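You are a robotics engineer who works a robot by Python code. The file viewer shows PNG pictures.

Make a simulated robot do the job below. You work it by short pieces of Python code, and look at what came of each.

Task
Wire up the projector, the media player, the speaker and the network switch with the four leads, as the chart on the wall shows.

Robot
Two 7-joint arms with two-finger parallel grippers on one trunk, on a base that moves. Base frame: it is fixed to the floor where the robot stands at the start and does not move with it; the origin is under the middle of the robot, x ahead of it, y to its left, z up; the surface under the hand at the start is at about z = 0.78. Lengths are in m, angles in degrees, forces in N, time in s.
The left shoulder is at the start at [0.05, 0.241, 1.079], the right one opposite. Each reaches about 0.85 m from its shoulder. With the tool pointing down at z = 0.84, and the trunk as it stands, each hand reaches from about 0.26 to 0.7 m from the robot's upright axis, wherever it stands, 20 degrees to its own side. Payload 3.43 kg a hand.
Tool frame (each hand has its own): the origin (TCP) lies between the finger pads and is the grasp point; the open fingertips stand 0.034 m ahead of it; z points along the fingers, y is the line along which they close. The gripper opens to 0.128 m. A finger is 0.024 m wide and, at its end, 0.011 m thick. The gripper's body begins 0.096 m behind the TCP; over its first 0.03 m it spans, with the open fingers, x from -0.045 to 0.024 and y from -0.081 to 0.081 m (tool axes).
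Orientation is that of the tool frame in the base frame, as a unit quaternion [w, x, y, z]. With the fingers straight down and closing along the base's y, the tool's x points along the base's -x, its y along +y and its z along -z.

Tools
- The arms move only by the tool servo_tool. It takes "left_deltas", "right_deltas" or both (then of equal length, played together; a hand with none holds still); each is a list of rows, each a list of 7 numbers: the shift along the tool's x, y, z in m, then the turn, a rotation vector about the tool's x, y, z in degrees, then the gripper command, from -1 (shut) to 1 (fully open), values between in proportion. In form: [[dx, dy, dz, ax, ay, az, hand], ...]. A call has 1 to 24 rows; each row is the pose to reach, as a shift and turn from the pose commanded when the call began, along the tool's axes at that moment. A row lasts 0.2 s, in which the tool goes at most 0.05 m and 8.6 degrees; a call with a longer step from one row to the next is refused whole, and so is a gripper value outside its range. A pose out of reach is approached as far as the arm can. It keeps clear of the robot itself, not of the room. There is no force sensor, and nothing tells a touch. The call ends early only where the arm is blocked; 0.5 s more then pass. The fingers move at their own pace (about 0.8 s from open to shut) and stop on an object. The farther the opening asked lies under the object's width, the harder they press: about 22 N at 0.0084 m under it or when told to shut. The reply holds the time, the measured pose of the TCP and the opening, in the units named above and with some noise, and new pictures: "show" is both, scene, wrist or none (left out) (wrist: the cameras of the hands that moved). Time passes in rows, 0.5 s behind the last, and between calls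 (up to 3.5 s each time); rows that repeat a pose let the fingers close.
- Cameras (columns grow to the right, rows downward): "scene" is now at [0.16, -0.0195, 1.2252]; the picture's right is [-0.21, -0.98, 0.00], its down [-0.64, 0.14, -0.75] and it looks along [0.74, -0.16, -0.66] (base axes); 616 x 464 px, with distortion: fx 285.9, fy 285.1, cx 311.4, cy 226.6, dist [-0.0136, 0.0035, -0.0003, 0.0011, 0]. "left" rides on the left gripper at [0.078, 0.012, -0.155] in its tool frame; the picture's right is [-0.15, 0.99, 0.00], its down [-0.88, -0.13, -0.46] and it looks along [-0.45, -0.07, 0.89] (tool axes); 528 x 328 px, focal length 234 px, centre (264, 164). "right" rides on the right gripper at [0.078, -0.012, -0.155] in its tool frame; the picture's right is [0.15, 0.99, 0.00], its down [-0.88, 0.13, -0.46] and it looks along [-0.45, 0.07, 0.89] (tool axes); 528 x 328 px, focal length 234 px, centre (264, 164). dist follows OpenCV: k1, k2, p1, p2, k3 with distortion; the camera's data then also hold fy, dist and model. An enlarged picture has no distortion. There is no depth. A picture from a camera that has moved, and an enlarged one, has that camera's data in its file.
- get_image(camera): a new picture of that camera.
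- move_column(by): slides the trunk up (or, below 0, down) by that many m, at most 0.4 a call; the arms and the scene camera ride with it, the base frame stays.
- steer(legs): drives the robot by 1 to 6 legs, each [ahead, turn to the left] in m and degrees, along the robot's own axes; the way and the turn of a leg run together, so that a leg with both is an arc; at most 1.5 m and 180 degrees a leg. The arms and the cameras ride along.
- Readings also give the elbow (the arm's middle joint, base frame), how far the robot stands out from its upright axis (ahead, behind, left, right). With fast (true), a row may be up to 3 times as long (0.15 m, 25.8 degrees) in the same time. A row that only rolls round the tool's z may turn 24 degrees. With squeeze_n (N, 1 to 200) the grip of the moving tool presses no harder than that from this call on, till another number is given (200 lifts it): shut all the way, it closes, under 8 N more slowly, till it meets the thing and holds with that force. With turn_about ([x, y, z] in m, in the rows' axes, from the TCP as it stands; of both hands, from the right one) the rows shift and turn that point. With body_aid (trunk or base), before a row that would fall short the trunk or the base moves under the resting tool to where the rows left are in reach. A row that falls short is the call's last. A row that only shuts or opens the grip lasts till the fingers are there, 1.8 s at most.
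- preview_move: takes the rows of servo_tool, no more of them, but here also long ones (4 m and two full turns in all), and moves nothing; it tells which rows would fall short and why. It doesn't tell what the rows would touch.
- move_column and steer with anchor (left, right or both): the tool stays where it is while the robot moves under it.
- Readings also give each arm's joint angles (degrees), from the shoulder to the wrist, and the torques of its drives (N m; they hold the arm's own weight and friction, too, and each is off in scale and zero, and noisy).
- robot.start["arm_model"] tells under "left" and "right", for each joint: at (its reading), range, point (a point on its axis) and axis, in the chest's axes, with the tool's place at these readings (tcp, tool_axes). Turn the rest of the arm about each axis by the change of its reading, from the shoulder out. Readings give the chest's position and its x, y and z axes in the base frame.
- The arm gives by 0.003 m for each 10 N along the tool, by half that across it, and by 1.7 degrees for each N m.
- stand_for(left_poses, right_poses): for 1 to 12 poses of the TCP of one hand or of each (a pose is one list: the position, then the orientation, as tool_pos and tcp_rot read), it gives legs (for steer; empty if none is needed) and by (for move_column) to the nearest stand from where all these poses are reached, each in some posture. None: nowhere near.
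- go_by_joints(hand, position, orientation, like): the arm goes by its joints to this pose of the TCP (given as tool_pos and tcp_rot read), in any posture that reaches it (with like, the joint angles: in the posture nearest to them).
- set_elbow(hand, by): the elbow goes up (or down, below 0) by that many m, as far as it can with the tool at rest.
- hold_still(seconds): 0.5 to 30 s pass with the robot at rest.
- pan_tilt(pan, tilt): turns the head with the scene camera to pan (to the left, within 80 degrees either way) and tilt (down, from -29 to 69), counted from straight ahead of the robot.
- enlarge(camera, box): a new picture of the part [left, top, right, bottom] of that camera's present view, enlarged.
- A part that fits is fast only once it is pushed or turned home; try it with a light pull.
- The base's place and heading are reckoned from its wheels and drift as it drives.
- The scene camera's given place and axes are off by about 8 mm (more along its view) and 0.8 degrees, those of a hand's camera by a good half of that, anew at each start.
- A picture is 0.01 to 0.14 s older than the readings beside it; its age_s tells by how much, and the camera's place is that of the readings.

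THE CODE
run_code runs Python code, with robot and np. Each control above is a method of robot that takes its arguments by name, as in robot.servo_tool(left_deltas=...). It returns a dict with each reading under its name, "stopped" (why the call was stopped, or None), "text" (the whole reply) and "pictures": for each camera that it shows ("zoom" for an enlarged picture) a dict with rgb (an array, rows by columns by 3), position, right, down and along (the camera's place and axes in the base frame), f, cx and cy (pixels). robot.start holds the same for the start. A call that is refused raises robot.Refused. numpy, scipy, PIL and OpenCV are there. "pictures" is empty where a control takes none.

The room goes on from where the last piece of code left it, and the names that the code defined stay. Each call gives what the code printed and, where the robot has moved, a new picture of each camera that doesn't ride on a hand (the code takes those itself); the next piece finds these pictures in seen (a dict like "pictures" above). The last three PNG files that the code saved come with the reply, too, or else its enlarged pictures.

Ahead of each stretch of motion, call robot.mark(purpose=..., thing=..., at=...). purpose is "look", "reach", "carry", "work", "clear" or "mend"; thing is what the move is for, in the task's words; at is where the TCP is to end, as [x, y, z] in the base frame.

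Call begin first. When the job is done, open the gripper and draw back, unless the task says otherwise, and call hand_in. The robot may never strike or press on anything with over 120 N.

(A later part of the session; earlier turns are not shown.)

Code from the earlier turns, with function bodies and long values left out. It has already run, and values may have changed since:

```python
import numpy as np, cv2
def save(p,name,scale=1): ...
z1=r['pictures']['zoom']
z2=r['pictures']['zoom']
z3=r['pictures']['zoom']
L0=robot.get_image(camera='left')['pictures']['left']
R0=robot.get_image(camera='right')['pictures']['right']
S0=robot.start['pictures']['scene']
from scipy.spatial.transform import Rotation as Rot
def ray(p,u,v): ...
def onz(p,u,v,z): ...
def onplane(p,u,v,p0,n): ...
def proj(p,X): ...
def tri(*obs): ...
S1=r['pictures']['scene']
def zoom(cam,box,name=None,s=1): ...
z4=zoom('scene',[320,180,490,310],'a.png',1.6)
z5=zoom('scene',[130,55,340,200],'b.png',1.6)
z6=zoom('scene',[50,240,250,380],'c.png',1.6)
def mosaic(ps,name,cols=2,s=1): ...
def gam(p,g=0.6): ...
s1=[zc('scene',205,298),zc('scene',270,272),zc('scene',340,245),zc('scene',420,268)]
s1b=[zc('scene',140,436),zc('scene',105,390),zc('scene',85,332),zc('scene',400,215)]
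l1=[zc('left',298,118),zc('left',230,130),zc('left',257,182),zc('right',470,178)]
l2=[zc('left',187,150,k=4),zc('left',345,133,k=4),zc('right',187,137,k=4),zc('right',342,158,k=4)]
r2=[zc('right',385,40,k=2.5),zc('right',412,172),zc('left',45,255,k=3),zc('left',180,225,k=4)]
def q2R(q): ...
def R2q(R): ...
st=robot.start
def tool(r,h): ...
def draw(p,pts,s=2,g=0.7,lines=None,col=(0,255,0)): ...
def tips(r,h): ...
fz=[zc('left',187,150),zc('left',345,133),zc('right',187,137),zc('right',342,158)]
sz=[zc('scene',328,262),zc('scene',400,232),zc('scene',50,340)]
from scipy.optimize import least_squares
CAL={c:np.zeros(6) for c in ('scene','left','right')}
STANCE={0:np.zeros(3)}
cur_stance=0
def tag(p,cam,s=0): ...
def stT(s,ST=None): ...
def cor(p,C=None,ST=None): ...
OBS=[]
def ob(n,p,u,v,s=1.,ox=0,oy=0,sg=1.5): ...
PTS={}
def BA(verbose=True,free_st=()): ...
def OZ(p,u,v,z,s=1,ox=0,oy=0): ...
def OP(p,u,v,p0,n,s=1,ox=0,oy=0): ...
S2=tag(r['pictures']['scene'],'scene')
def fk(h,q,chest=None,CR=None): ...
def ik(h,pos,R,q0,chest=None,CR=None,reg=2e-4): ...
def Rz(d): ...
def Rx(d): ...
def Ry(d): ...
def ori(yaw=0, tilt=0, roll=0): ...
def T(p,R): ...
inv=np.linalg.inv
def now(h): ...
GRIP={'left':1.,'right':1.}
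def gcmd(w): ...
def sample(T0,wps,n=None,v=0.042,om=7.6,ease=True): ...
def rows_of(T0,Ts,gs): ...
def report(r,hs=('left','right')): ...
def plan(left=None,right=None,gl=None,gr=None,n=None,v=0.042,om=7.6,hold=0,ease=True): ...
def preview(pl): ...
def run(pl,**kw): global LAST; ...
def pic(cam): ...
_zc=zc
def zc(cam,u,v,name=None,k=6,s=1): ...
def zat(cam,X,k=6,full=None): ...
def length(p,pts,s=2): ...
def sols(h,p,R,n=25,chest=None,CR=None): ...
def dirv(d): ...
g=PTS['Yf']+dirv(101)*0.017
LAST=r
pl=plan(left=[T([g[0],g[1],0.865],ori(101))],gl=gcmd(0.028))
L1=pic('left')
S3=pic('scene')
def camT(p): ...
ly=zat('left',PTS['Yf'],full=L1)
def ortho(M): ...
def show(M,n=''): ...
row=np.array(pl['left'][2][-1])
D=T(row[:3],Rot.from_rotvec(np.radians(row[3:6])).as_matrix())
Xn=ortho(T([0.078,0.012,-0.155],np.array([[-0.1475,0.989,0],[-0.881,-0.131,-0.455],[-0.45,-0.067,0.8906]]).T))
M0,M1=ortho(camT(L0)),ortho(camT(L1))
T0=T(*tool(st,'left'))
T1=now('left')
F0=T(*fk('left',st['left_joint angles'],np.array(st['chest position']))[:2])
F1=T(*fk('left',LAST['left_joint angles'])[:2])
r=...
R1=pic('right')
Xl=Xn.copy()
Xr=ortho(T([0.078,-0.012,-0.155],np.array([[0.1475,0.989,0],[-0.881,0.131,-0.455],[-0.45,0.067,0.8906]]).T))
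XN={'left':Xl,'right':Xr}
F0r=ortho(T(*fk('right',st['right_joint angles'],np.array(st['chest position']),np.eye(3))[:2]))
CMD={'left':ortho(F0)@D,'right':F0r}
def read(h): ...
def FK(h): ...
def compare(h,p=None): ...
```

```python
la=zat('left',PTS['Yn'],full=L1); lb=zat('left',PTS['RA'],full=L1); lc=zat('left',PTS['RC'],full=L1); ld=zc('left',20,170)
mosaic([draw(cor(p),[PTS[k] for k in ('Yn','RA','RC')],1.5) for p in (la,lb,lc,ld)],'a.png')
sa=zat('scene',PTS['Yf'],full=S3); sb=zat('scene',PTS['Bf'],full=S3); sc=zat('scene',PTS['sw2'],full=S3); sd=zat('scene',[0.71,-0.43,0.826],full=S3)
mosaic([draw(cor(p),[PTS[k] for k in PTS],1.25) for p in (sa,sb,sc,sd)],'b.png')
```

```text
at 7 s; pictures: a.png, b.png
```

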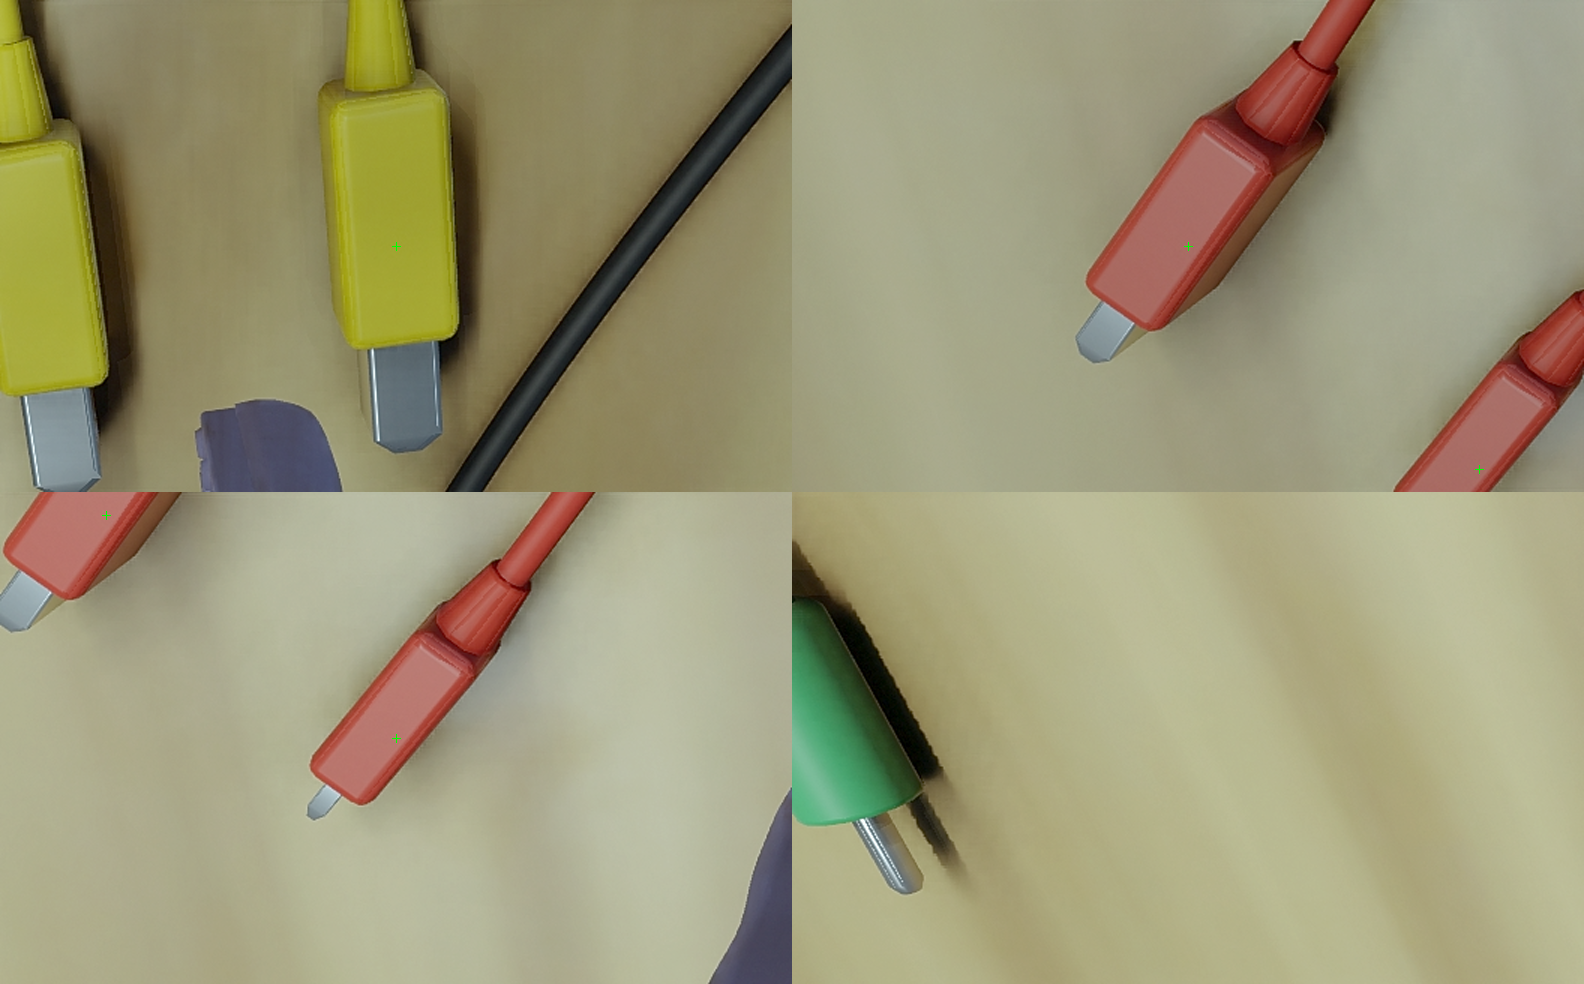

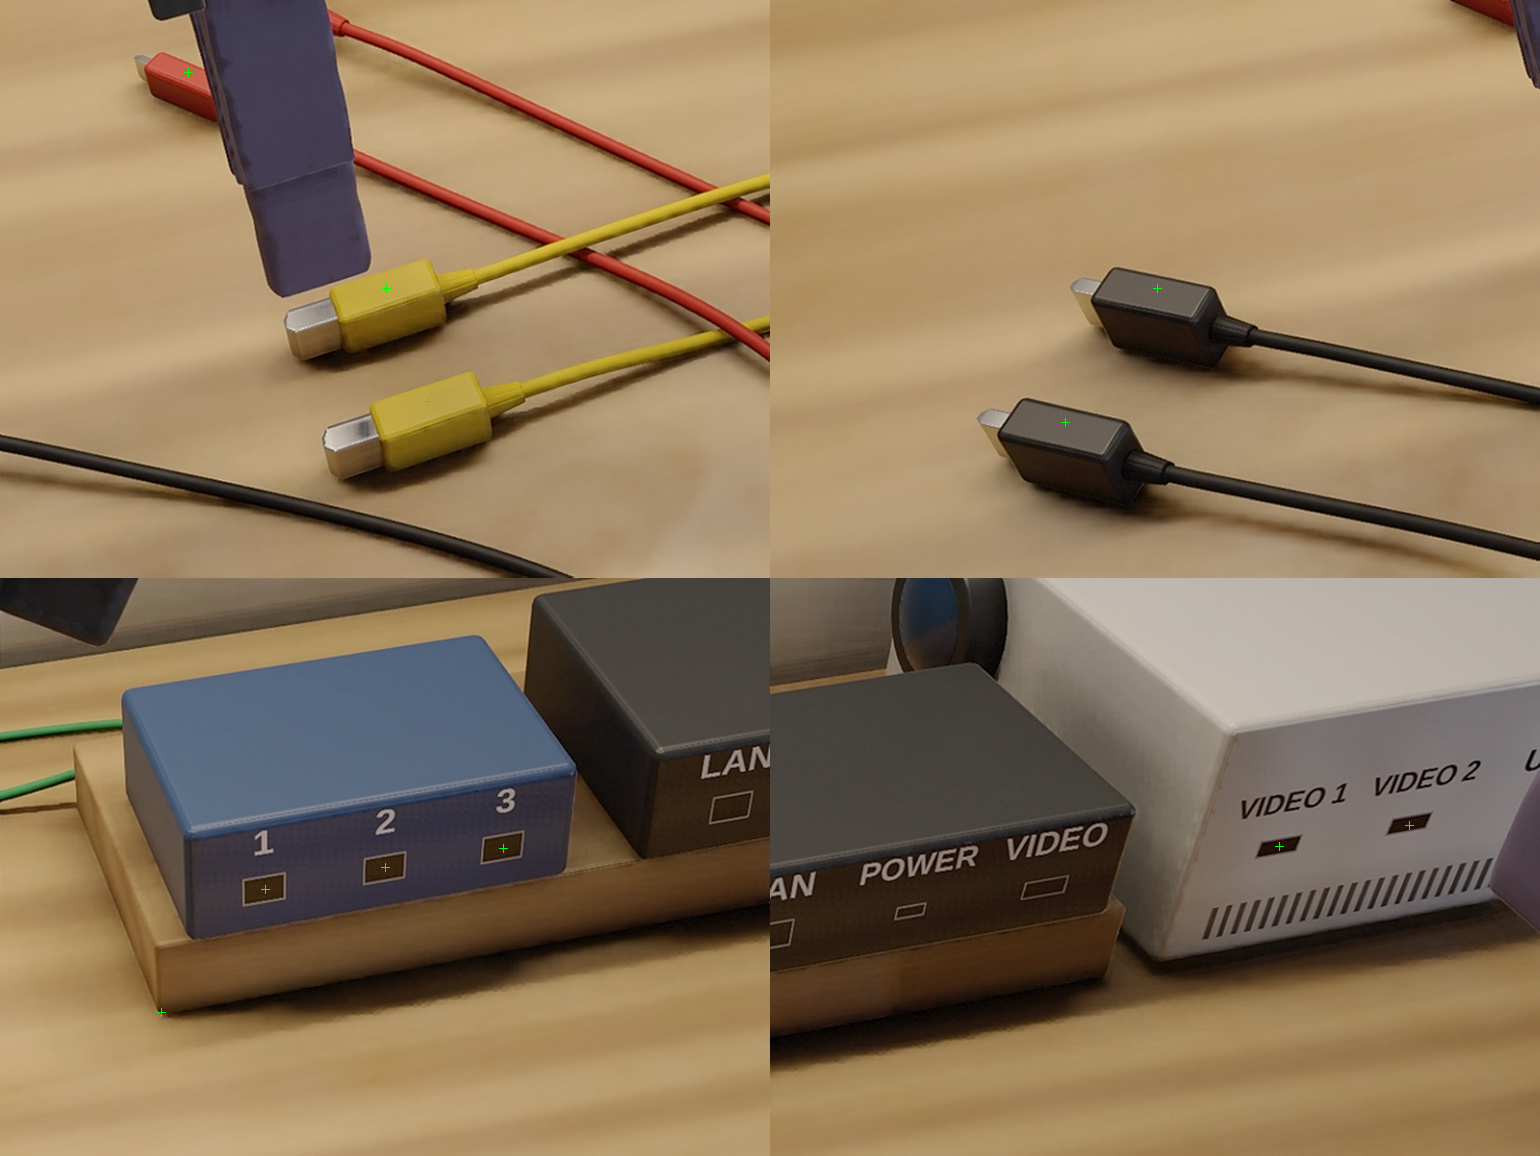

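```python
from scipy.sparse import lil_matrix
POSE={}   # id -> dict(kind,st,T,d)
def newpose(kind,Tm,st=None):
    st=cur_stance if st is None else st
    for i,q in POSE.items():
        if q['kind']==kind and q['st']==st and np.abs(q['T']-Tm).max()<4e-4: return i
    i=len(POSE); POSE[i]=dict(kind=kind,st=st,T=Tm,d=np.zeros(6)); return i
def blend(A,B,w=0.5):
    Dd=inv(A)@B; return A@T(Dd[:3,3]*w,Rot.from_rotvec(Rot.from_matrix(Dd[:3,:3]).as_rotvec()*w).as_matrix())
def E(d): return T(d[:3],Rot.from_rotvec(d[3:]).as_matrix())
XN['scene']=np.eye(4)
BIAS={'left':E(np.array([-.0007,.0002,-.0019,0,0,0])),'right':E(np.array([.0008,.0006,.0005,0,0,0]))}
def tag(p,cam,s=None,cmd=None):
    p['cam']=cam; p['st']=cur_stance if s is None else s
    M=ortho(camT(p))
    if cam!='scene': M=M@inv(XN[cam])@inv(BIAS[cam])
    p['pid']=newpose(cam,M,p['st']); return p
def STm(s): x,y,t=STANCE[s]; return T([x,y,0],Rot.from_euler('z',t).as_matrix())
def poseT(i): q=POSE[i]; return STm(q['st'])@q['T']@E(q['d'])
def XC(cam): return XN[cam]@E(CAL[cam])
def withT(p,M): q=dict(p); q.update(position=M[:3,3],right=M[:3,0],down=M[:3,1],along=M[:3,2]); return q
def cor(p): return withT(p,poseT(p['pid'])@XC(p['cam']))
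def intool(p): return withT(p,XC(p['cam']))
for p in [S0,S1,S2,S3,z1,z2,z3,z4,z5,z6,sa,sb,sc,sd]+s1+s1b+sz: tag(p,'scene',0)
for p in [L0,L1,ly,la,lb,lc,ld]+l1[:3]+l2[:2]+r2[2:]+fz[:2]: tag(p,'left',0)
for p in [R0,l1[3]]+l2[2:]+r2[:2]+fz[2:]: tag(p,'right',0)
for o in OBS: tag(o[1],o[1]['cam'],0)
LOC={}  # name -> (pose id, local xyz, sigma)
def fingers(prefix,pid,w):
    for i,(y,x) in enumerate([(y,x) for y in (-1,1) for x in (0.012,-0.012)]): LOC[prefix+str(i)]=(pid,np.array([x,y*(w/2+0.0005),0.034]),0.0003)
fingers('tl',L0['pid'],0.128); fingers('tr',R0['pid'],0.128); fingers('ua',L1['pid'],0.028)
PRI={}  # name -> (xyz,sigma3)
def BA(verbose=(),quiet=False):
    cnt={}
    for o in OBS: cnt[o[0]]=cnt.get(o[0],0)+1
    names=[n for n in cnt if cnt[n]>1 or n in LOC]; ni={n:i for i,n in enumerate(names)}
    for n in names:
        if n not in PTS: PTS[n]=(poseT(LOC[n][0])@np.r_[LOC[n][1],1])[:3] if n in LOC else tri(*[(cor(p),u,v) for m,p,u,v,s in OBS if m==n])[0]
    use=[o for o in OBS if o[0] in ni]; cams=list(CAL); fs=[s for s in STANCE if s!=0]
    ln=[n for n in names if n in LOC]
    pids=sorted({o[1]['pid'] for o in use}|{LOC[n][0] for n in ln}); pi={p:i for i,p in enumerate(pids)}
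    xy=[];wt=[]
    for n,p,u,v,s in use:
        d=ray(withT(p,np.eye(4)),u,v)[1]; xy.append(d[:2]/d[2]); wt.append(p['f']/s)
    xy=np.array(xy); wt=np.array(wt)[:,None]
    op=np.array([pi[o[1]['pid']] for o in use]); on=np.array([ni[o[0]] for o in use])
    PT=np.array([POSE[p]['T'] for p in pids]); pc=np.array([cams.index(POSE[p]['kind']) for p in pids]); ps=np.array([([0]+fs).index(POSE[p]['st']) for p in pids])
    psig=np.array([[.0003]*3+[np.radians(.04)]*3 if POSE[p]['kind']=='scene' else [.0005]*3+[np.radians(.07)]*3 for p in pids])
    csig=np.array([np.r_[np.array([.007,.007,.010]),[np.radians(.7)]*3]*(1 if c=='scene' else .55) for c in cams])
    k1=18+3*len(fs); k2=k1+6*len(pids)
    x0=np.r_[np.concatenate([CAL[c] for c in cams]),np.concatenate([STANCE[s] for s in fs]) if fs else [],np.concatenate([POSE[p]['d'] for p in pids]),np.concatenate([PTS[n] for n in names])]
    def Es(d):
        M=np.tile(np.eye(4),(len(d),1,1)); M[:,:3,:3]=Rot.from_rotvec(d[:,3:]).as_matrix(); M[:,:3,3]=d[:,:3]; return M
    XNs=np.array([XN[c] for c in cams]); lp=np.array([pi[LOC[n][0]] for n in ln]); ll=np.array([np.r_[LOC[n][1],1] for n in ln]); ls=np.array([LOC[n][2] for n in ln])[:,None]; li=[ni[n] for n in ln]
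    def f(x):
        C=x[:18].reshape(3,6); S=np.r_[[[0,0,0]],x[18:k1].reshape(-1,3)]; d=x[k1:k2].reshape(-1,6); P=x[k2:].reshape(-1,3)
        z=np.zeros(len(S)); W=Es(np.c_[S[:,0],S[:,1],z,z,z,S[:,2]])[ps]@PT@Es(d); M=(W@(XNs@Es(C))[pc])[op]
        X=np.einsum('nij,ni->nj',M[:,:3,:3],P[on]-M[:,:3,3])
        return np.r_[((X[:,:2]/X[:,2:]-xy)*wt).ravel(),(C/csig).ravel(),(S[1:]/[.05,.05,.1]).ravel(),(d/psig).ravel(),((np.einsum('nij,nj->ni',W[lp],ll)[:,:3]-P[li])/ls).ravel()]
    sol=least_squares(f,x0,x_scale=0.001,loss='soft_l1',f_scale=2,max_nfev=30); x=sol.x
    for i,c in enumerate(cams): CAL[c]=x[6*i:6*i+6]
    for i,s in enumerate(fs): STANCE[s]=x[18+3*i:21+3*i]
    for i,p in enumerate(pids): POSE[p]['d']=x[k1+6*i:k1+6*i+6]
    for i,n in enumerate(names): PTS[n]=x[k2+3*i:k2+3*i+3]
    cov=np.sqrt(np.diag(np.linalg.pinv(sol.jac.T@sol.jac)))
    if not quiet:
        for c in cams: print(c,CAL[c][:3]*1000,np.degrees(CAL[c][3:]))
        for s in fs: print('st',s,STANCE[s])
    res=sol.fun[:2*len(use)].reshape(-1,2)
    for i,n in enumerate(names):
        if verbose=='all' or n in verbose: print(n,PTS[n],(cov[k2+3*i:k2+3*i+3]*1000).round(1),' '.join('%s%.1f'%(o[1]['cam'][0],np.linalg.norm(r_)*o[4]) for o,r_ in zip(use,res) if o[0]==n))
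ob('ua0',ly,330,546,2); ob('ua2',ly,743,488,2)
ob('Yf',ly,527,299,2); ob('Yn',la,396,223,1.5); ob('RA',lb,1179,227,1.5,792); ob('RC',lc,391,723,1.5,0,492)
ob('Yf',sa,386,289,1.25); ob('Yn',sa,428,402,1.25); ob('Bf',sb,1157,288,1.25,770); ob('Bn',sb,1065,421,1.25,770)
ob('sw1',sc,264.5,889,1.25,0,578); ob('sw2',sc,385,868,1.25,0,578); ob('sw3',sc,502.5,847.5,1.25,0,578); ob('V1',sd,1279,846.5,1.25,770,578); ob('V2',sd,1409,824.5,1.25,770,578)
ob('boardFL',sc,161,1013,1.25,0,578)
BA('all')
```

```text
scene [-6.0579 -1.9174 -4.6089] [ 0.4137 -1.2656  0.3109]
left [-0.7992  2.4598 -1.7695] [-0.0785  0.1278 -0.0686]
right [ 1.6912 -0.2577 -8.4364] [ 0.1466 -0.4394  0.0469]
tl0 [0.4204 0.0267 1.0556] [0.5 0.4 0.5] l0.4 s0.2
tl1 [0.4441 0.0267 1.0555] [0.5 0.5 0.5] l1.0
tl2 [0.4201 0.1557 1.0555] [0.5 0.5 0.5] l0.8
tl3 [0.4438 0.1556 1.0554] [0.5 0.5 0.5] l0.9
tr0 [ 0.3751 -0.3941  1.0414] [0.5 0.5 0.5] r0.5 s0.9
tr1 [ 0.3992 -0.3941  1.0414] [0.5 0.5 0.5] r0.5 s0.7
tr2 [ 0.3753 -0.2651  1.0413] [0.5 0.5 0.5] r0.7 s0.5
tr3 [ 0.399  -0.2651  1.0412] [0.5 0.5 0.5] r0.8
Yf [0.5237 0.01   0.7939] [0.5 0.5 1.2] s0.7 l0.8 r0.6 s1.4 l0.3 s0.1
Yn [0.485  0.0029 0.7943] [0.5 0.5 1.1] s1.4 l1.5 r0.7 s0.8 l0.3 s0.4
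RA [0.646  0.0316 0.796 ] [1.1 0.7 1.8] s0.6 l0.5 s1.2 l0.1
RC [0.6181 0.0601 0.7923] [0.9 0.8 1.5] s0.8 l0.2 s0.9 l0.3
Bn [0.4775 0.1578 0.8028] [0.7 0.8 1.5] l0.1 r0.2 s1.6 s0.7
Bf [0.5129 0.1401 0.8029] [0.8 0.8 1.5] l0.3 r0.4 s1.3 s0.3
sw1 [ 0.6915 -0.1305  0.8275] [2.5 0.8 2.4] s0.3 l0.2 s0.4 s0.4
sw2 [ 0.693  -0.1701  0.8285] [2.5 1.  2.5] s0.2 l0.6 s0.5 s0.4
sw3 [ 0.6979 -0.2108  0.8264] [9.1 3.  7.2] s0.1 s0.5 s0.3
V1 [ 0.7147 -0.4806  0.8273] [3.8 3.2 3.3] s0.2 s0.8 l0.4 s0.4
V2 [ 0.7162 -0.5308  0.8282] [4.2 4.2 3.6] s0.1 l0.2 s0.1
boardFL [ 0.6977 -0.0966  0.778 ] [2.7 0.8 2.9] s0.8 l1.0 s0.3
ua0 [0.537  0.0184 0.8322] [0.5 0.5 0.6] l1.0
ua2 [0.508  0.0127 0.8322] [0.5 0.5 0.6] l1.1
at 7 s; pictures: none, as the robot has not moved
```

```python
ZT=0.778
def now(h): return STm(cur_stance)@CMD[h]
def run(pl,quiet=False,**kw):
    global LAST
    n=len(next(iter(pl.values()))[2]); S=inv(STm(cur_stance))
    for a in range(0,n,24):
        args={h+'_deltas':rows_of(now(h),x[0][a:a+24],x[1][a:a+24]) for h,x in pl.items()}
        r=robot.servo_tool(show='none',**args,**kw); LAST=r
        for h,x in pl.items(): CMD[h]=S@x[0][min(a+23,n-1)]; GRIP[h]=x[1][min(a+23,n-1)]
        if r['stopped']: break
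    report(r,list(pl))
    for h in pl:
        if not quiet: compare(h)
    if r['stopped'] or 'short' in r['text']: print('!!!!',r['text'])
    return r
def pic(cam): return tag(robot.get_image(camera=cam)['pictures'][cam],cam)
def zc(cam,u,v,name=None,k=6,s=1): return tag(_zc(cam,u,v,name,k,s),cam)
def viacmd(p):  # picture placed by the commanded pose of its hand
    return withT(p,now(p['cam'])@XC(p['cam']))
print(poseT(L1['pid'])[:3,3],now('left')[:3,3])
c=viacmd(ly); zt=0.794-0.0005
fr=onz(c,550/2,458/2,zt); rr=onz(c,505/2,137/2,zt); tipY=onz(c,566/2,598/2,zt-0.003)
hd=np.degrees(np.arctan2(*(fr-rr)[1::-1])); print(fr,rr,np.linalg.norm(fr-rr),hd,np.linalg.norm((tipY-fr)[:2]))
print('tip w',np.linalg.norm(onz(c,503/2,466/2,zt-.002)-onz(c,598/2,456/2,zt-.002)),'body w',np.linalg.norm(onz(c,466/2,440/2,zt)-onz(c,619/2,425/2,zt)))
g=fr+dirv(hd)*0.003; g[2]=ZT+0.034+0.003
print(g)
robot.mark(purpose='reach',thing='yellow lead, first plug',at=[float(x) for x in g])
G=T(g,ori(hd))
def close_at_end(g0,k=1): return lambda n:[g0]*(n-k)+[-1.]*k
pl=plan(left=[T(g+[0,0,0.02],ori(hd)),G],v=0.025,hold=2,gl=close_at_end(GRIP['left']))
run(pl)
L2=pic('left'); a=zat('left',fr,full=L2,k=5); b=zat('scene',fr); mosaic([gam(a,.7),b],'a.png',s=1.4)
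```

```text
[0.5203 0.0272 0.8661] [0.5204 0.0274 0.8658]
[0.5213 0.0235 0.7935] [ 0.5261 -0.003   0.7935] 0.027005887433732226 100.33801599823057 0.013790947092968865
tip w 0.008182348878307894 body w 0.012992879556139347
[0.5207 0.0265 0.815 ]
t 9.3 stopped None
  left [0.5201, 0.0258, 0.8162] [0.0, 0.768, -0.64, 0.0] w 0.0118 q [98.3, 8.8, -108.5, 71.9, -76.6, 76.5, -19.5] tq [16.27, 2.19, 6.92, -1.01, 0.06, -0.04, 0.01]
   ["left joints allow a turn about the tool's z of: [150.0, -210.0]"]
  read-cmd(tool) [ 0.5738  0.7374 -1.2   ] [ 0.      0.     -0.0508]
  fk-cmd(tool)   [ 0.6559  0.584  -0.9685] [ 0.0625 -0.0715  0.0096]
at 9 s; pictures: scene, a.png
```

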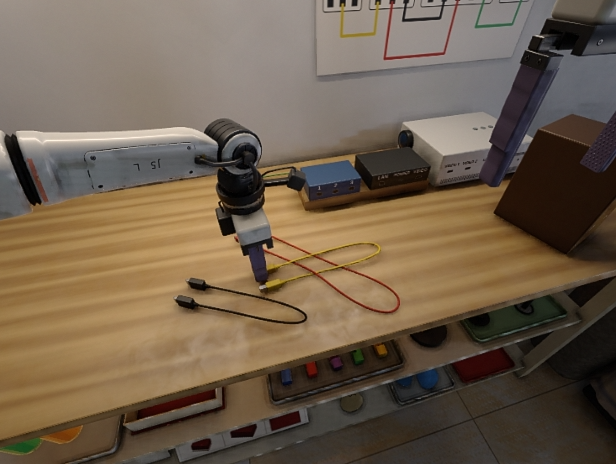

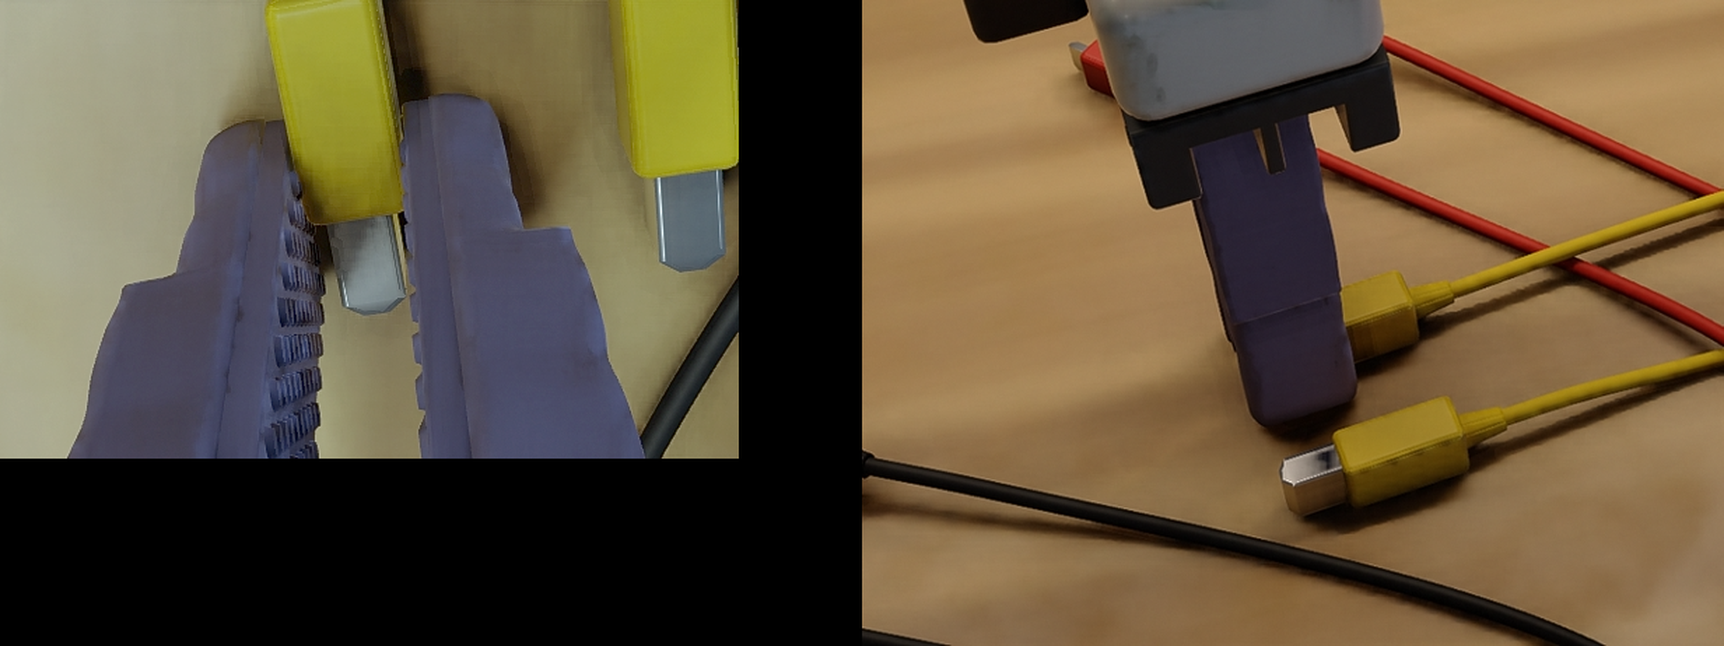

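```python
PL=T([0.003,0,0.029],np.array([[-1.,0,0],[0,0,-1],[0,-1,0]]).T)
Wr=T([0.46,-0.24,1.0],ori(0,20,35))
q,e=ik('right',Wr[:3,3],Wr[:3,:3],np.array([80,65,-75,118,100,-55,50.])); print(q,e,fk('right',q)[2][3])
qa=np.array(LAST['right_joint angles'])
for s_ in np.linspace(0,1,9):
    p,R,pts=fk('right',qa+(q-qa)*s_); print(p,R[:,2],pts[3])
robot.mark(purpose='reach',thing='yellow lead, first plug (pass to right hand)',at=[float(x) for x in Wr[:3,3]])
try:
    r=robot.go_by_joints(hand='right',position=[float(x) for x in Wr[:3,3]],orientation=[float(x) for x in R2q(Wr[:3,:3])],like=[float(x) for x in q]); LAST=r; CMD['right']=Wr.copy(); report(r); compare('right',pic('right'))
    R2_=pic('right'); save(R2_,'a.png',2)
except robot.Refused as ex: print('refused',ex)
```

```text
[ 88.4455  74.742  -68.4146 113.8619 109.6201 -70.4768  46.6099] 0.0009577704447011001 [ 0.1503 -0.5355  1.0841]
[ 0.3876 -0.3299  1.0755] [ 0.0012  0.0008 -1.    ] [ 0.1184 -0.4622  1.287 ]
[ 0.4119 -0.2782  1.1146] [ 0.2432  0.5054 -0.8279] [ 0.0723 -0.4901  1.264 ]
[ 0.4478 -0.2695  1.2004] [ 0.5138  0.7663 -0.3857] [ 0.0394 -0.5135  1.2287]
[ 0.482  -0.3232  1.2795] [0.7261 0.6831 0.0787] [ 0.0232 -0.5316  1.1866]
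[ 0.5158 -0.4056  1.297 ] [0.8721 0.3888 0.2971] [ 0.0248 -0.544   1.1443]
[ 0.5522 -0.4529  1.2405] [0.9716 0.1531 0.1802] [ 0.0426 -0.5505  1.1084]
[ 0.5736 -0.4232  1.1441] [ 0.9748  0.1626 -0.1527] [ 0.0732 -0.5511  1.0842]
[ 0.5476 -0.332   1.0545] [ 0.7754  0.3689 -0.5125] [ 0.1111 -0.546   1.0755]
[ 0.46 -0.24  1.  ] [ 0.342   0.539  -0.7697] [ 0.1503 -0.5355  1.0841]
t 13.8 stopped None
  left [0.52, 0.0259, 0.8161] [-0.001, 0.768, -0.64, -0.001] w 0.0118 q [98.3, 8.8, -108.6, 71.9, -76.6, 76.4, -19.5] tq [16.26, 1.23, 6.95, -1.41, 0.08, -0.03, 0.01]
  right [0.4589, -0.2405, 1.0014] [0.167, 0.054, 0.938, 0.298] w 0.1279 q [83.6, 74.4, -62.9, 113.9, 108.6, -71.5, 47.2] tq [10.06, 0.21, 7.85, -0.41, 0.24, 0.52, -0.05]
  read-cmd(tool) [ 0.5433  0.3934 -1.7234] [-0.2167 -0.2222  0.1875]
  fk-cmd(tool)   [ 0.1633 -0.052   0.3913] [-0.1495 -0.2327  0.2971]
  cam-cmd(tool)  [-1.249  -0.6634 -1.5464] [-0.1839 -0.3867  0.2475]
at 14 s; pictures: scene, a.png
```

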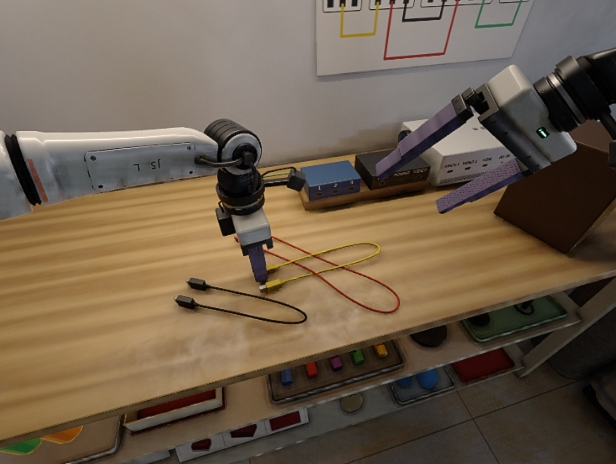

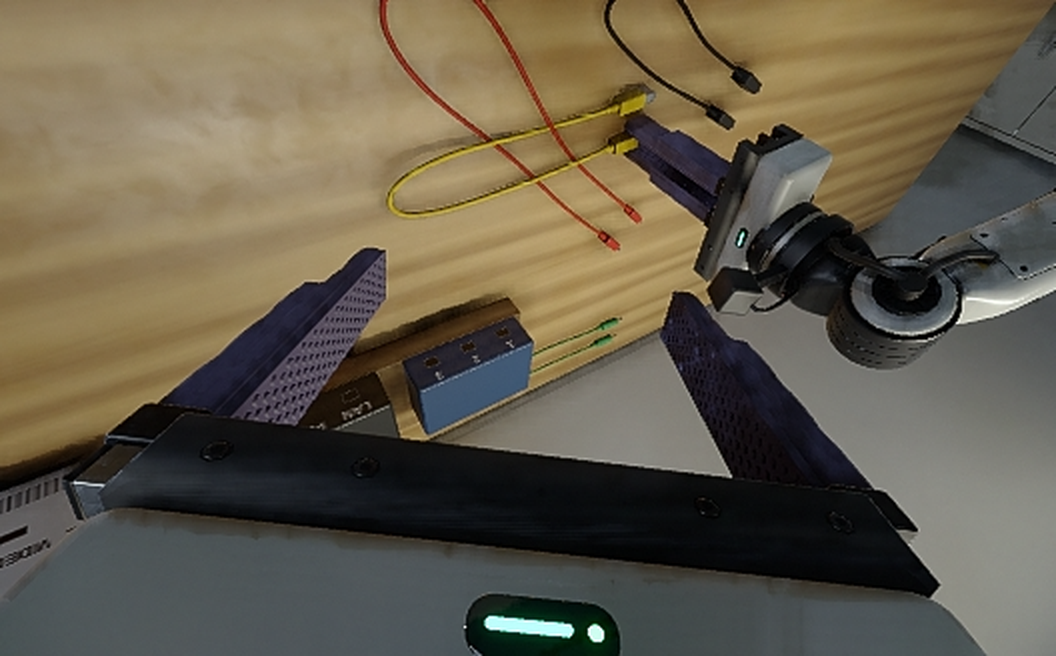

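```python
CMD['right']=CMD['right']@E(np.r_[0.0,0.0,-0.0005,np.radians([-0.18,-0.25,0.24])])
ra=zat('right',PTS['sw2'],full=R2_); rb=zat('right',PTS['RC'],full=R2_); rc=zat('right',PTS['Bf']*.5+PTS['Yn']*.5,full=R2_,k=5); rd=zat('right',[0.70,-0.288,0.827],full=R2_)
mosaic([draw(cor(p),[PTS[k] for k in PTS],1.5,g=.6) for p in (ra,rb,rc,rd)],'a.png')
```

```text
at 14 s; pictures: a.png
```

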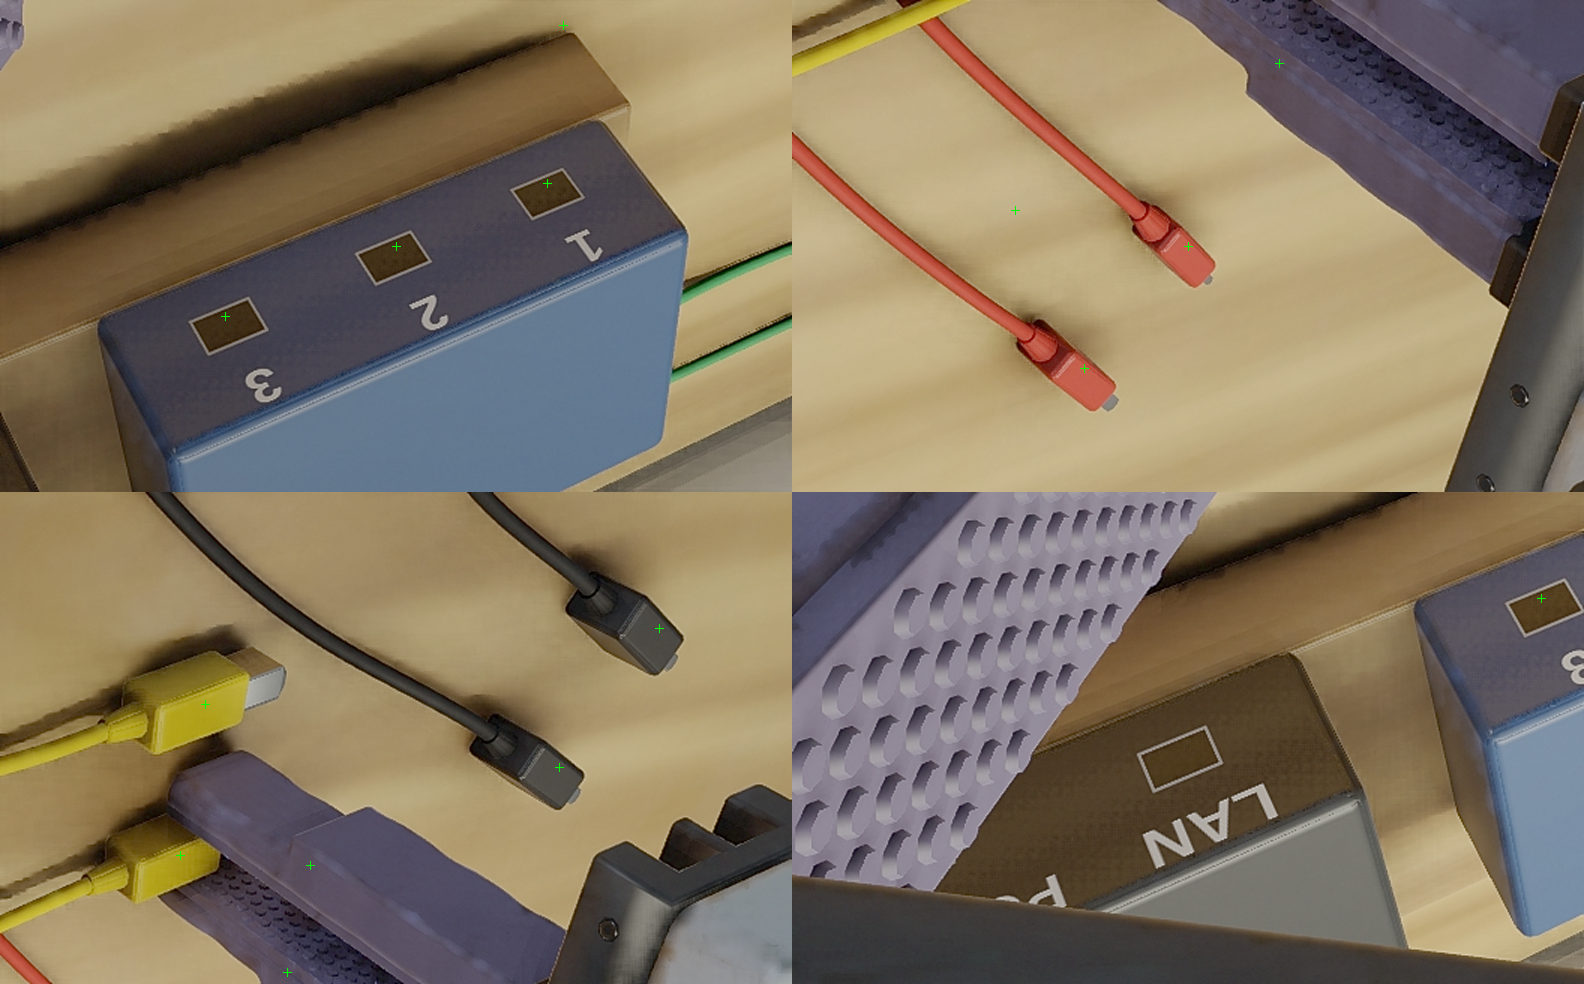

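```python
ob('sw1',ra,547,194,1.5); ob('sw2',ra,393.5,257.5,1.5); ob('sw3',ra,229,326,1.5); ob('boardFL',ra,571,32,1.5)
ob('RC',rb,1187,258,1.5,792); ob('RA',rb,1086,381,1.5,792); ob('Bn',rc,654,640,1.5,0,492); ob('Bf',rc,555,779,1.5,0,492); ob('Yn',rc,201,713,1.5,0,492)
ob('LAN',rd,1180,759,1.5,792,492); ob('LAN',sc,731,807.5,1.25,0,578); ob('LAN',s1[1],843,288,1,616)
BA(['sw1','sw2','sw3','LAN','V1','V2','RC','RA','Bn','Bf','Yn','boardFL'])
def rgrip(t,xc=-0.012,zc_=-0.0065):  # right tool in the plug's frame
    R=ori(0,t); return T(np.array([xc,0,zc_])+0.012*R[:,0]-0.034*R[:,2],R)
def back(M,d): return M@T([0,0,-d],np.eye(3))
H=T([0.55,-0.09,0.875],Rz(5)@Rx(45))
TLh=H@inv(PL); TRh=H@rgrip(20)
print(TLh,TRh,sep='\n')
robot.mark(purpose='carry',thing='yellow lead, first plug (pass to right hand)',at=[float(x) for x in TLh[:3,3]])
L_=now('left')
pl=plan(left=[T(L_[:3,3]+[0.002,-0.008,0.04],ori(hd-12,0,-3)),TLh],right=[back(TRh,0.05)],gr=gcmd(0.034))
preview(pl); run(pl)
L3=pic('left'); R3=pic('right'); S4=pic('scene')
ha=zat('left',H[:3,3],full=L3,k=5); hb=zat('right',H[:3,3],full=R3,k=5); hc=zat('scene',H[:3,3],full=S4)
def boxl(M,lo,hi):
    c=[(M@np.r_[x,y,z,1])[:3] for x in (lo[0],hi[0]) for y in (lo[1],hi[1]) for z in (lo[2],hi[2])]
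    return [(c[i],c[j]) for i in range(8) for j in range(i) if bin(i^j).count('1')==1]
DIM={'Y':(0.028,0.016,0.013,0.013,0.0117,0.008)}
def plugl(M,k):
    L,W,Hh,l,w,h=DIM[k]; return boxl(M,(-L,-W/2,-Hh/2),(0,W/2,Hh/2))+boxl(M,(0,-w/2,-h/2),(l,w/2,h/2))
mosaic([draw(cor(p),None,1.5,lines=plugl(H,'Y')) for p in (ha,hb,hc)],'a.png')
```

```text
scene [-6.1979 -1.9523 -4.6205] [ 0.433  -1.2499  0.3147]
left [-0.6755  2.4747 -1.7724] [-0.0775  0.0957 -0.073 ]
right [ 1.5799  0.8561 -8.5541] [ 0.4447 -0.4192  0.1494]
Yn [0.485  0.0028 0.7945] [0.5 0.5 0.9] s1.6 l1.7 r1.3 s0.9 l0.2 s0.3 r1.1
RA [0.6455 0.0314 0.7971] [0.9 0.7 1.4] s1.0 l1.0 s1.1 l0.4 r1.4
RC [0.6179 0.0599 0.7928] [0.8 0.7 1.3] s0.8 l0.2 s0.9 l0.3 r0.6
Bn [0.4777 0.1577 0.8031] [0.6 0.7 1.2] l0.2 r0.3 s1.7 s0.5 r0.5
Bf [0.5131 0.14   0.8032] [0.7 0.7 1.2] l0.5 r0.2 s1.3 s0.0 r1.0
sw1 [ 0.6915 -0.1306  0.8279] [1.2 0.6 1.4] s0.2 l0.3 s0.5 s0.4 r0.2
sw2 [ 0.6937 -0.1705  0.8281] [1.3 0.6 1.4] s0.6 l0.9 s0.4 s0.3 r0.3
sw3 [ 0.6964 -0.2104  0.8279] [1.6 0.6 1.5] s0.2 s0.5 s0.3 r0.1
V1 [ 0.7142 -0.4802  0.828 ] [3.5 2.9 2.9] s0.2 s0.9 l0.3 s0.5
V2 [ 0.7156 -0.5304  0.8289] [3.8 3.9 3.1] s0.1 l0.3 s0.2
boardFL [ 0.6948 -0.0962  0.7807] [1.4 0.7 1.6] s1.6 l1.6 s0.3 r1.2
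LAN [ 0.7016 -0.2901  0.8276] [1.9 0.7 1.7] r0.1 s0.6 s0.8
[[-0.9962 -0.0616  0.0616  0.5512]
 [-0.0872  0.7044 -0.7044 -0.0693]
 [ 0.     -0.7071 -0.7071  0.8955]
 [ 0.      0.      0.      1.    ]]
[[-0.9572 -0.0616  0.2828  0.5165]
 [ 0.159   0.7044  0.6917 -0.1081]
 [-0.2418  0.7071 -0.6645  0.8901]
 [ 0.      0.      0.      1.    ]]
15 rows: every row is in reach
t 17.3 stopped None
  left [0.5498, -0.0703, 0.8961] [0.019, -0.041, 0.923, -0.382] w 0.0118 q [83.7, 20.2, -83.1, 75.6, -71.5, 54.9, -127.6] tq [16.46, 0.74, 8.78, 0.26, 0.49, -0.73, 0.02]
  right [0.5009, -0.1429, 0.9219] [0.144, 0.025, 0.913, 0.381] w 0.0338 q [73.4, 61.0, -69.4, 108.2, 104.7, -54.0, 43.1] tq [12.55, 2.09, 8.5, 1.31, 0.3, 0.64, 0.0]
   ["left joints allow a turn about the tool's z of: [40.0, -350.0]", "right joints allow a turn about the tool's z of: [130.0, -210.0]"]
  read-cmd(tool) [ 1.4823 -1.0306  0.1907] [-0.0244 -0.2763  0.0276]
  fk-cmd(tool)   [0.2882 0.0924 0.2123] [-0.0058 -0.2697  0.0387]
  read-cmd(tool) [ 1.7439 -1.0743  0.3539] [ 0.283   0.0688 -0.2297]
  fk-cmd(tool)   [ 1.1795 -1.7067  1.6475] [ 0.2322 -0.0047 -0.2824]
at 17 s; pictures: scene, a.png
```

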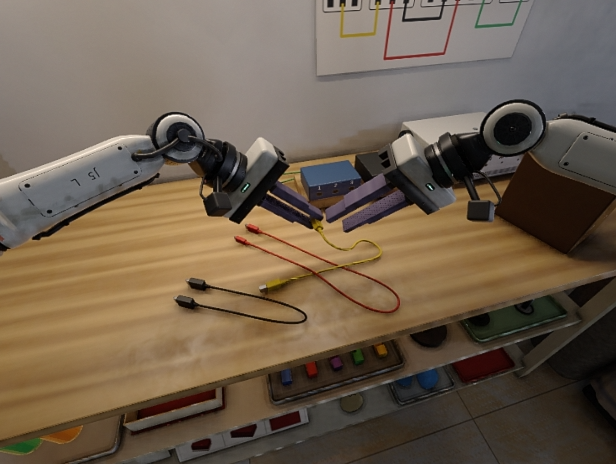

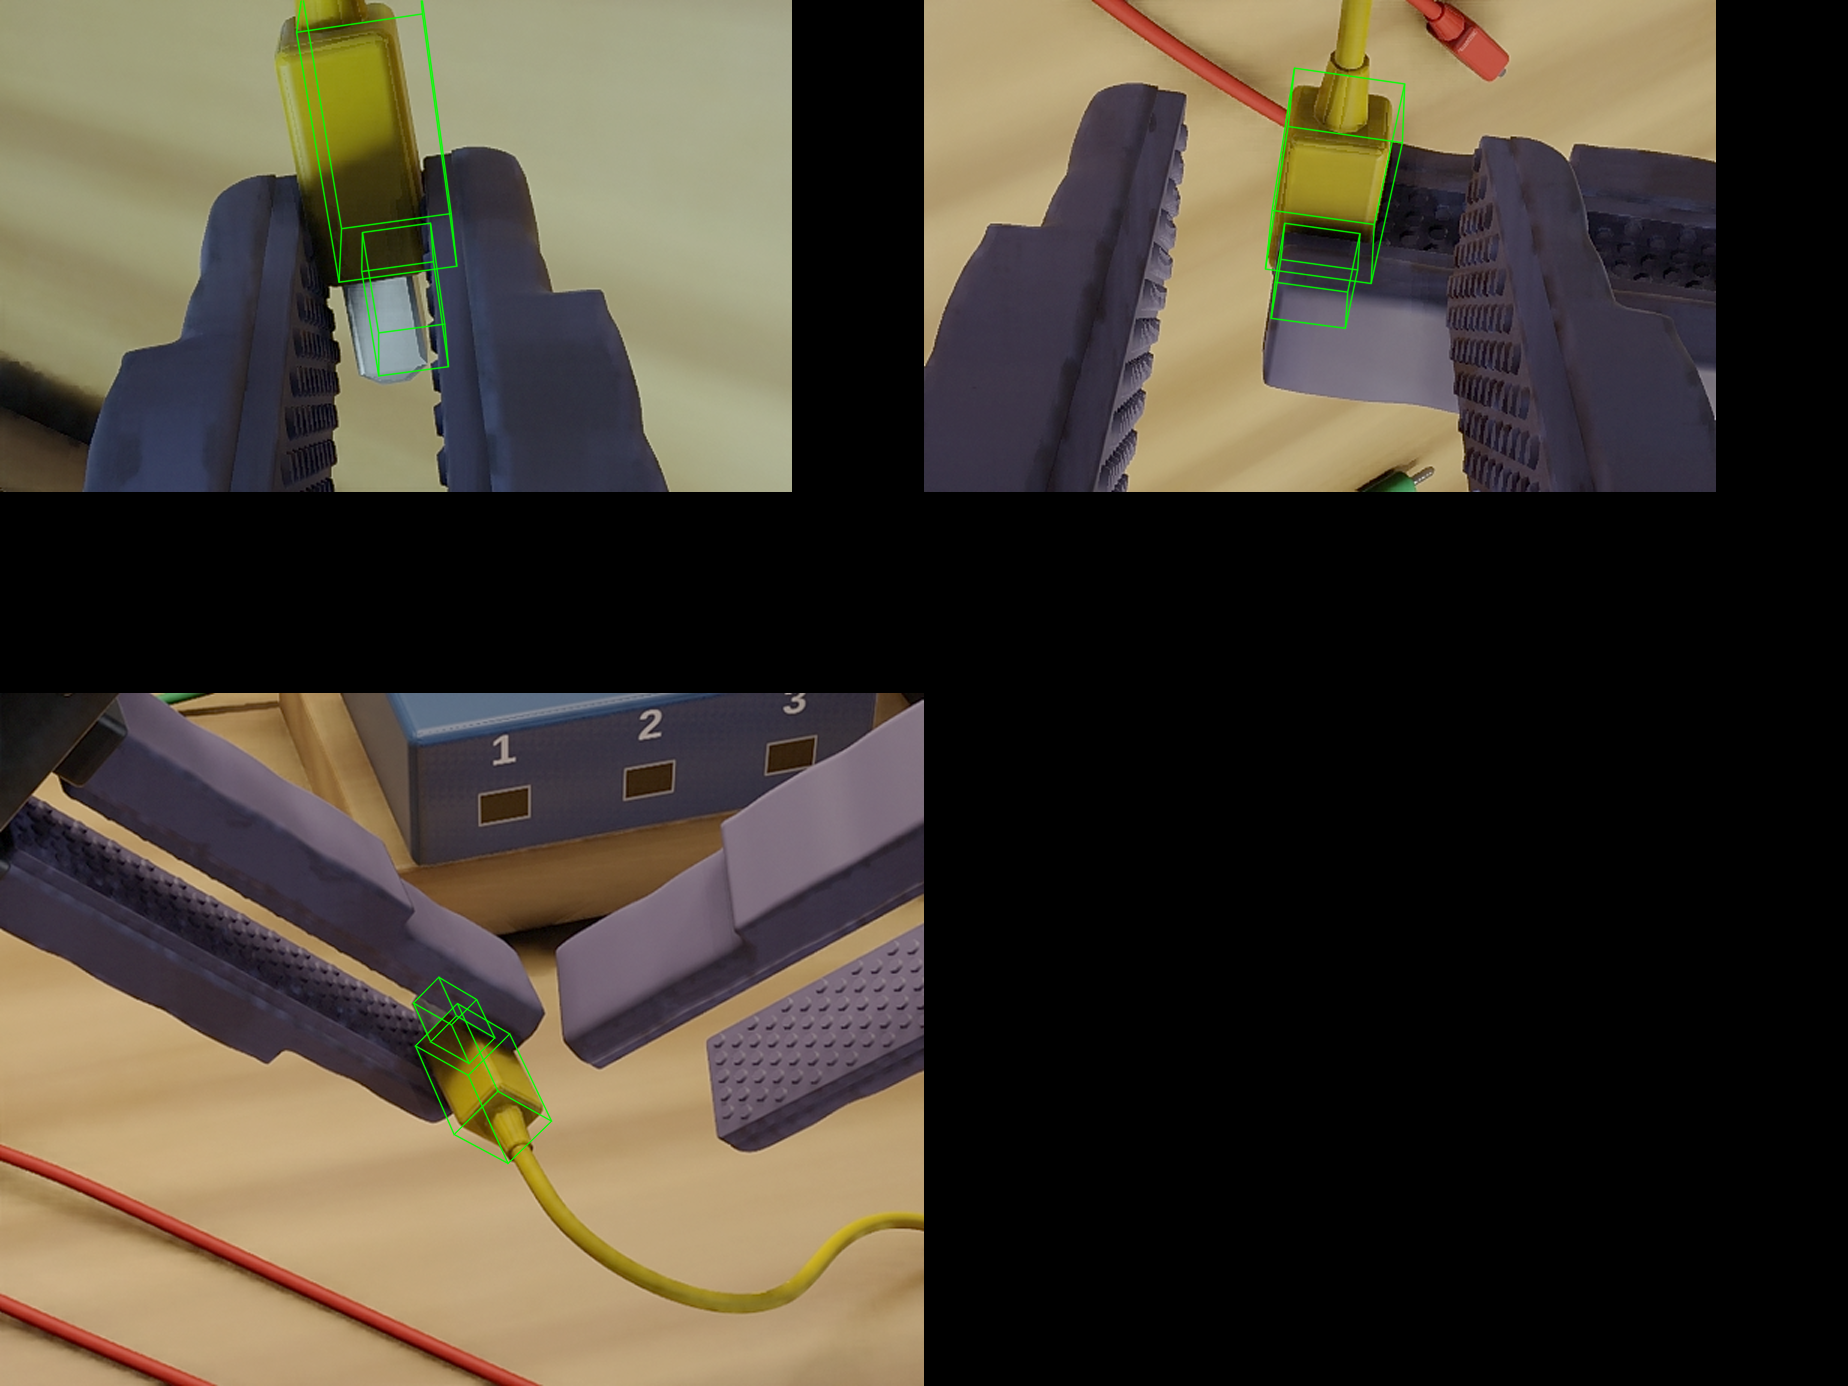

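```python
compare('left',L3); compare('right',R3)
show(inv(now('left'))@poseT(L3['pid']),'L pose-cmd'); show(inv(now('right'))@poseT(R3['pid']),'R pose-cmd')
def tipsM(M,w): return [(M@np.r_[x,y*(w/2+.0005),0.034,1])[:3] for y in (-1,1) for x in (0.012,-0.012)]
def fingl(M,w):
    return boxl(M,(-.012,w/2+.0005,0.0),(.012,w/2+.011,.034))+boxl(M,(-.012,-w/2-.011,0.0),(.012,-w/2-.0005,.034))
mosaic([draw(viacmd(p) if p['cam']!='scene' else cor(p),tipsM(now('left'),.0118)+tipsM(now('right'),.034),1.5,lines=plugl(H,'Y')) for p in (ha,hb,hc)],'a.png')
```

```text
read-cmd(tool) [ 1.4823 -1.0306  0.1907] [-0.0244 -0.2763  0.0276]
  fk-cmd(tool)   [0.2882 0.0924 0.2123] [-0.0058 -0.2697  0.0387]
  cam-cmd(tool)  [-1.1917 -2.3733 -1.2855] [-0.0258 -0.4069 -0.033 ]
  read-cmd(tool) [ 1.7439 -1.0743  0.3539] [ 0.283   0.0688 -0.2297]
  fk-cmd(tool)   [ 1.1795 -1.7067  1.6475] [ 0.2322 -0.0047 -0.2824]
  cam-cmd(tool)  [ 1.5329 -2.6657  0.4816] [ 0.1914  0.0034 -0.1989]
L pose-cmd [-0.5053 -2.5728  0.6195] [-0.0258 -0.4069 -0.033 ]
R pose-cmd [ 0.7308 -3.2612 -0.0203] [ 0.1914  0.0034 -0.1989]
at 17 s; pictures: a.png
```

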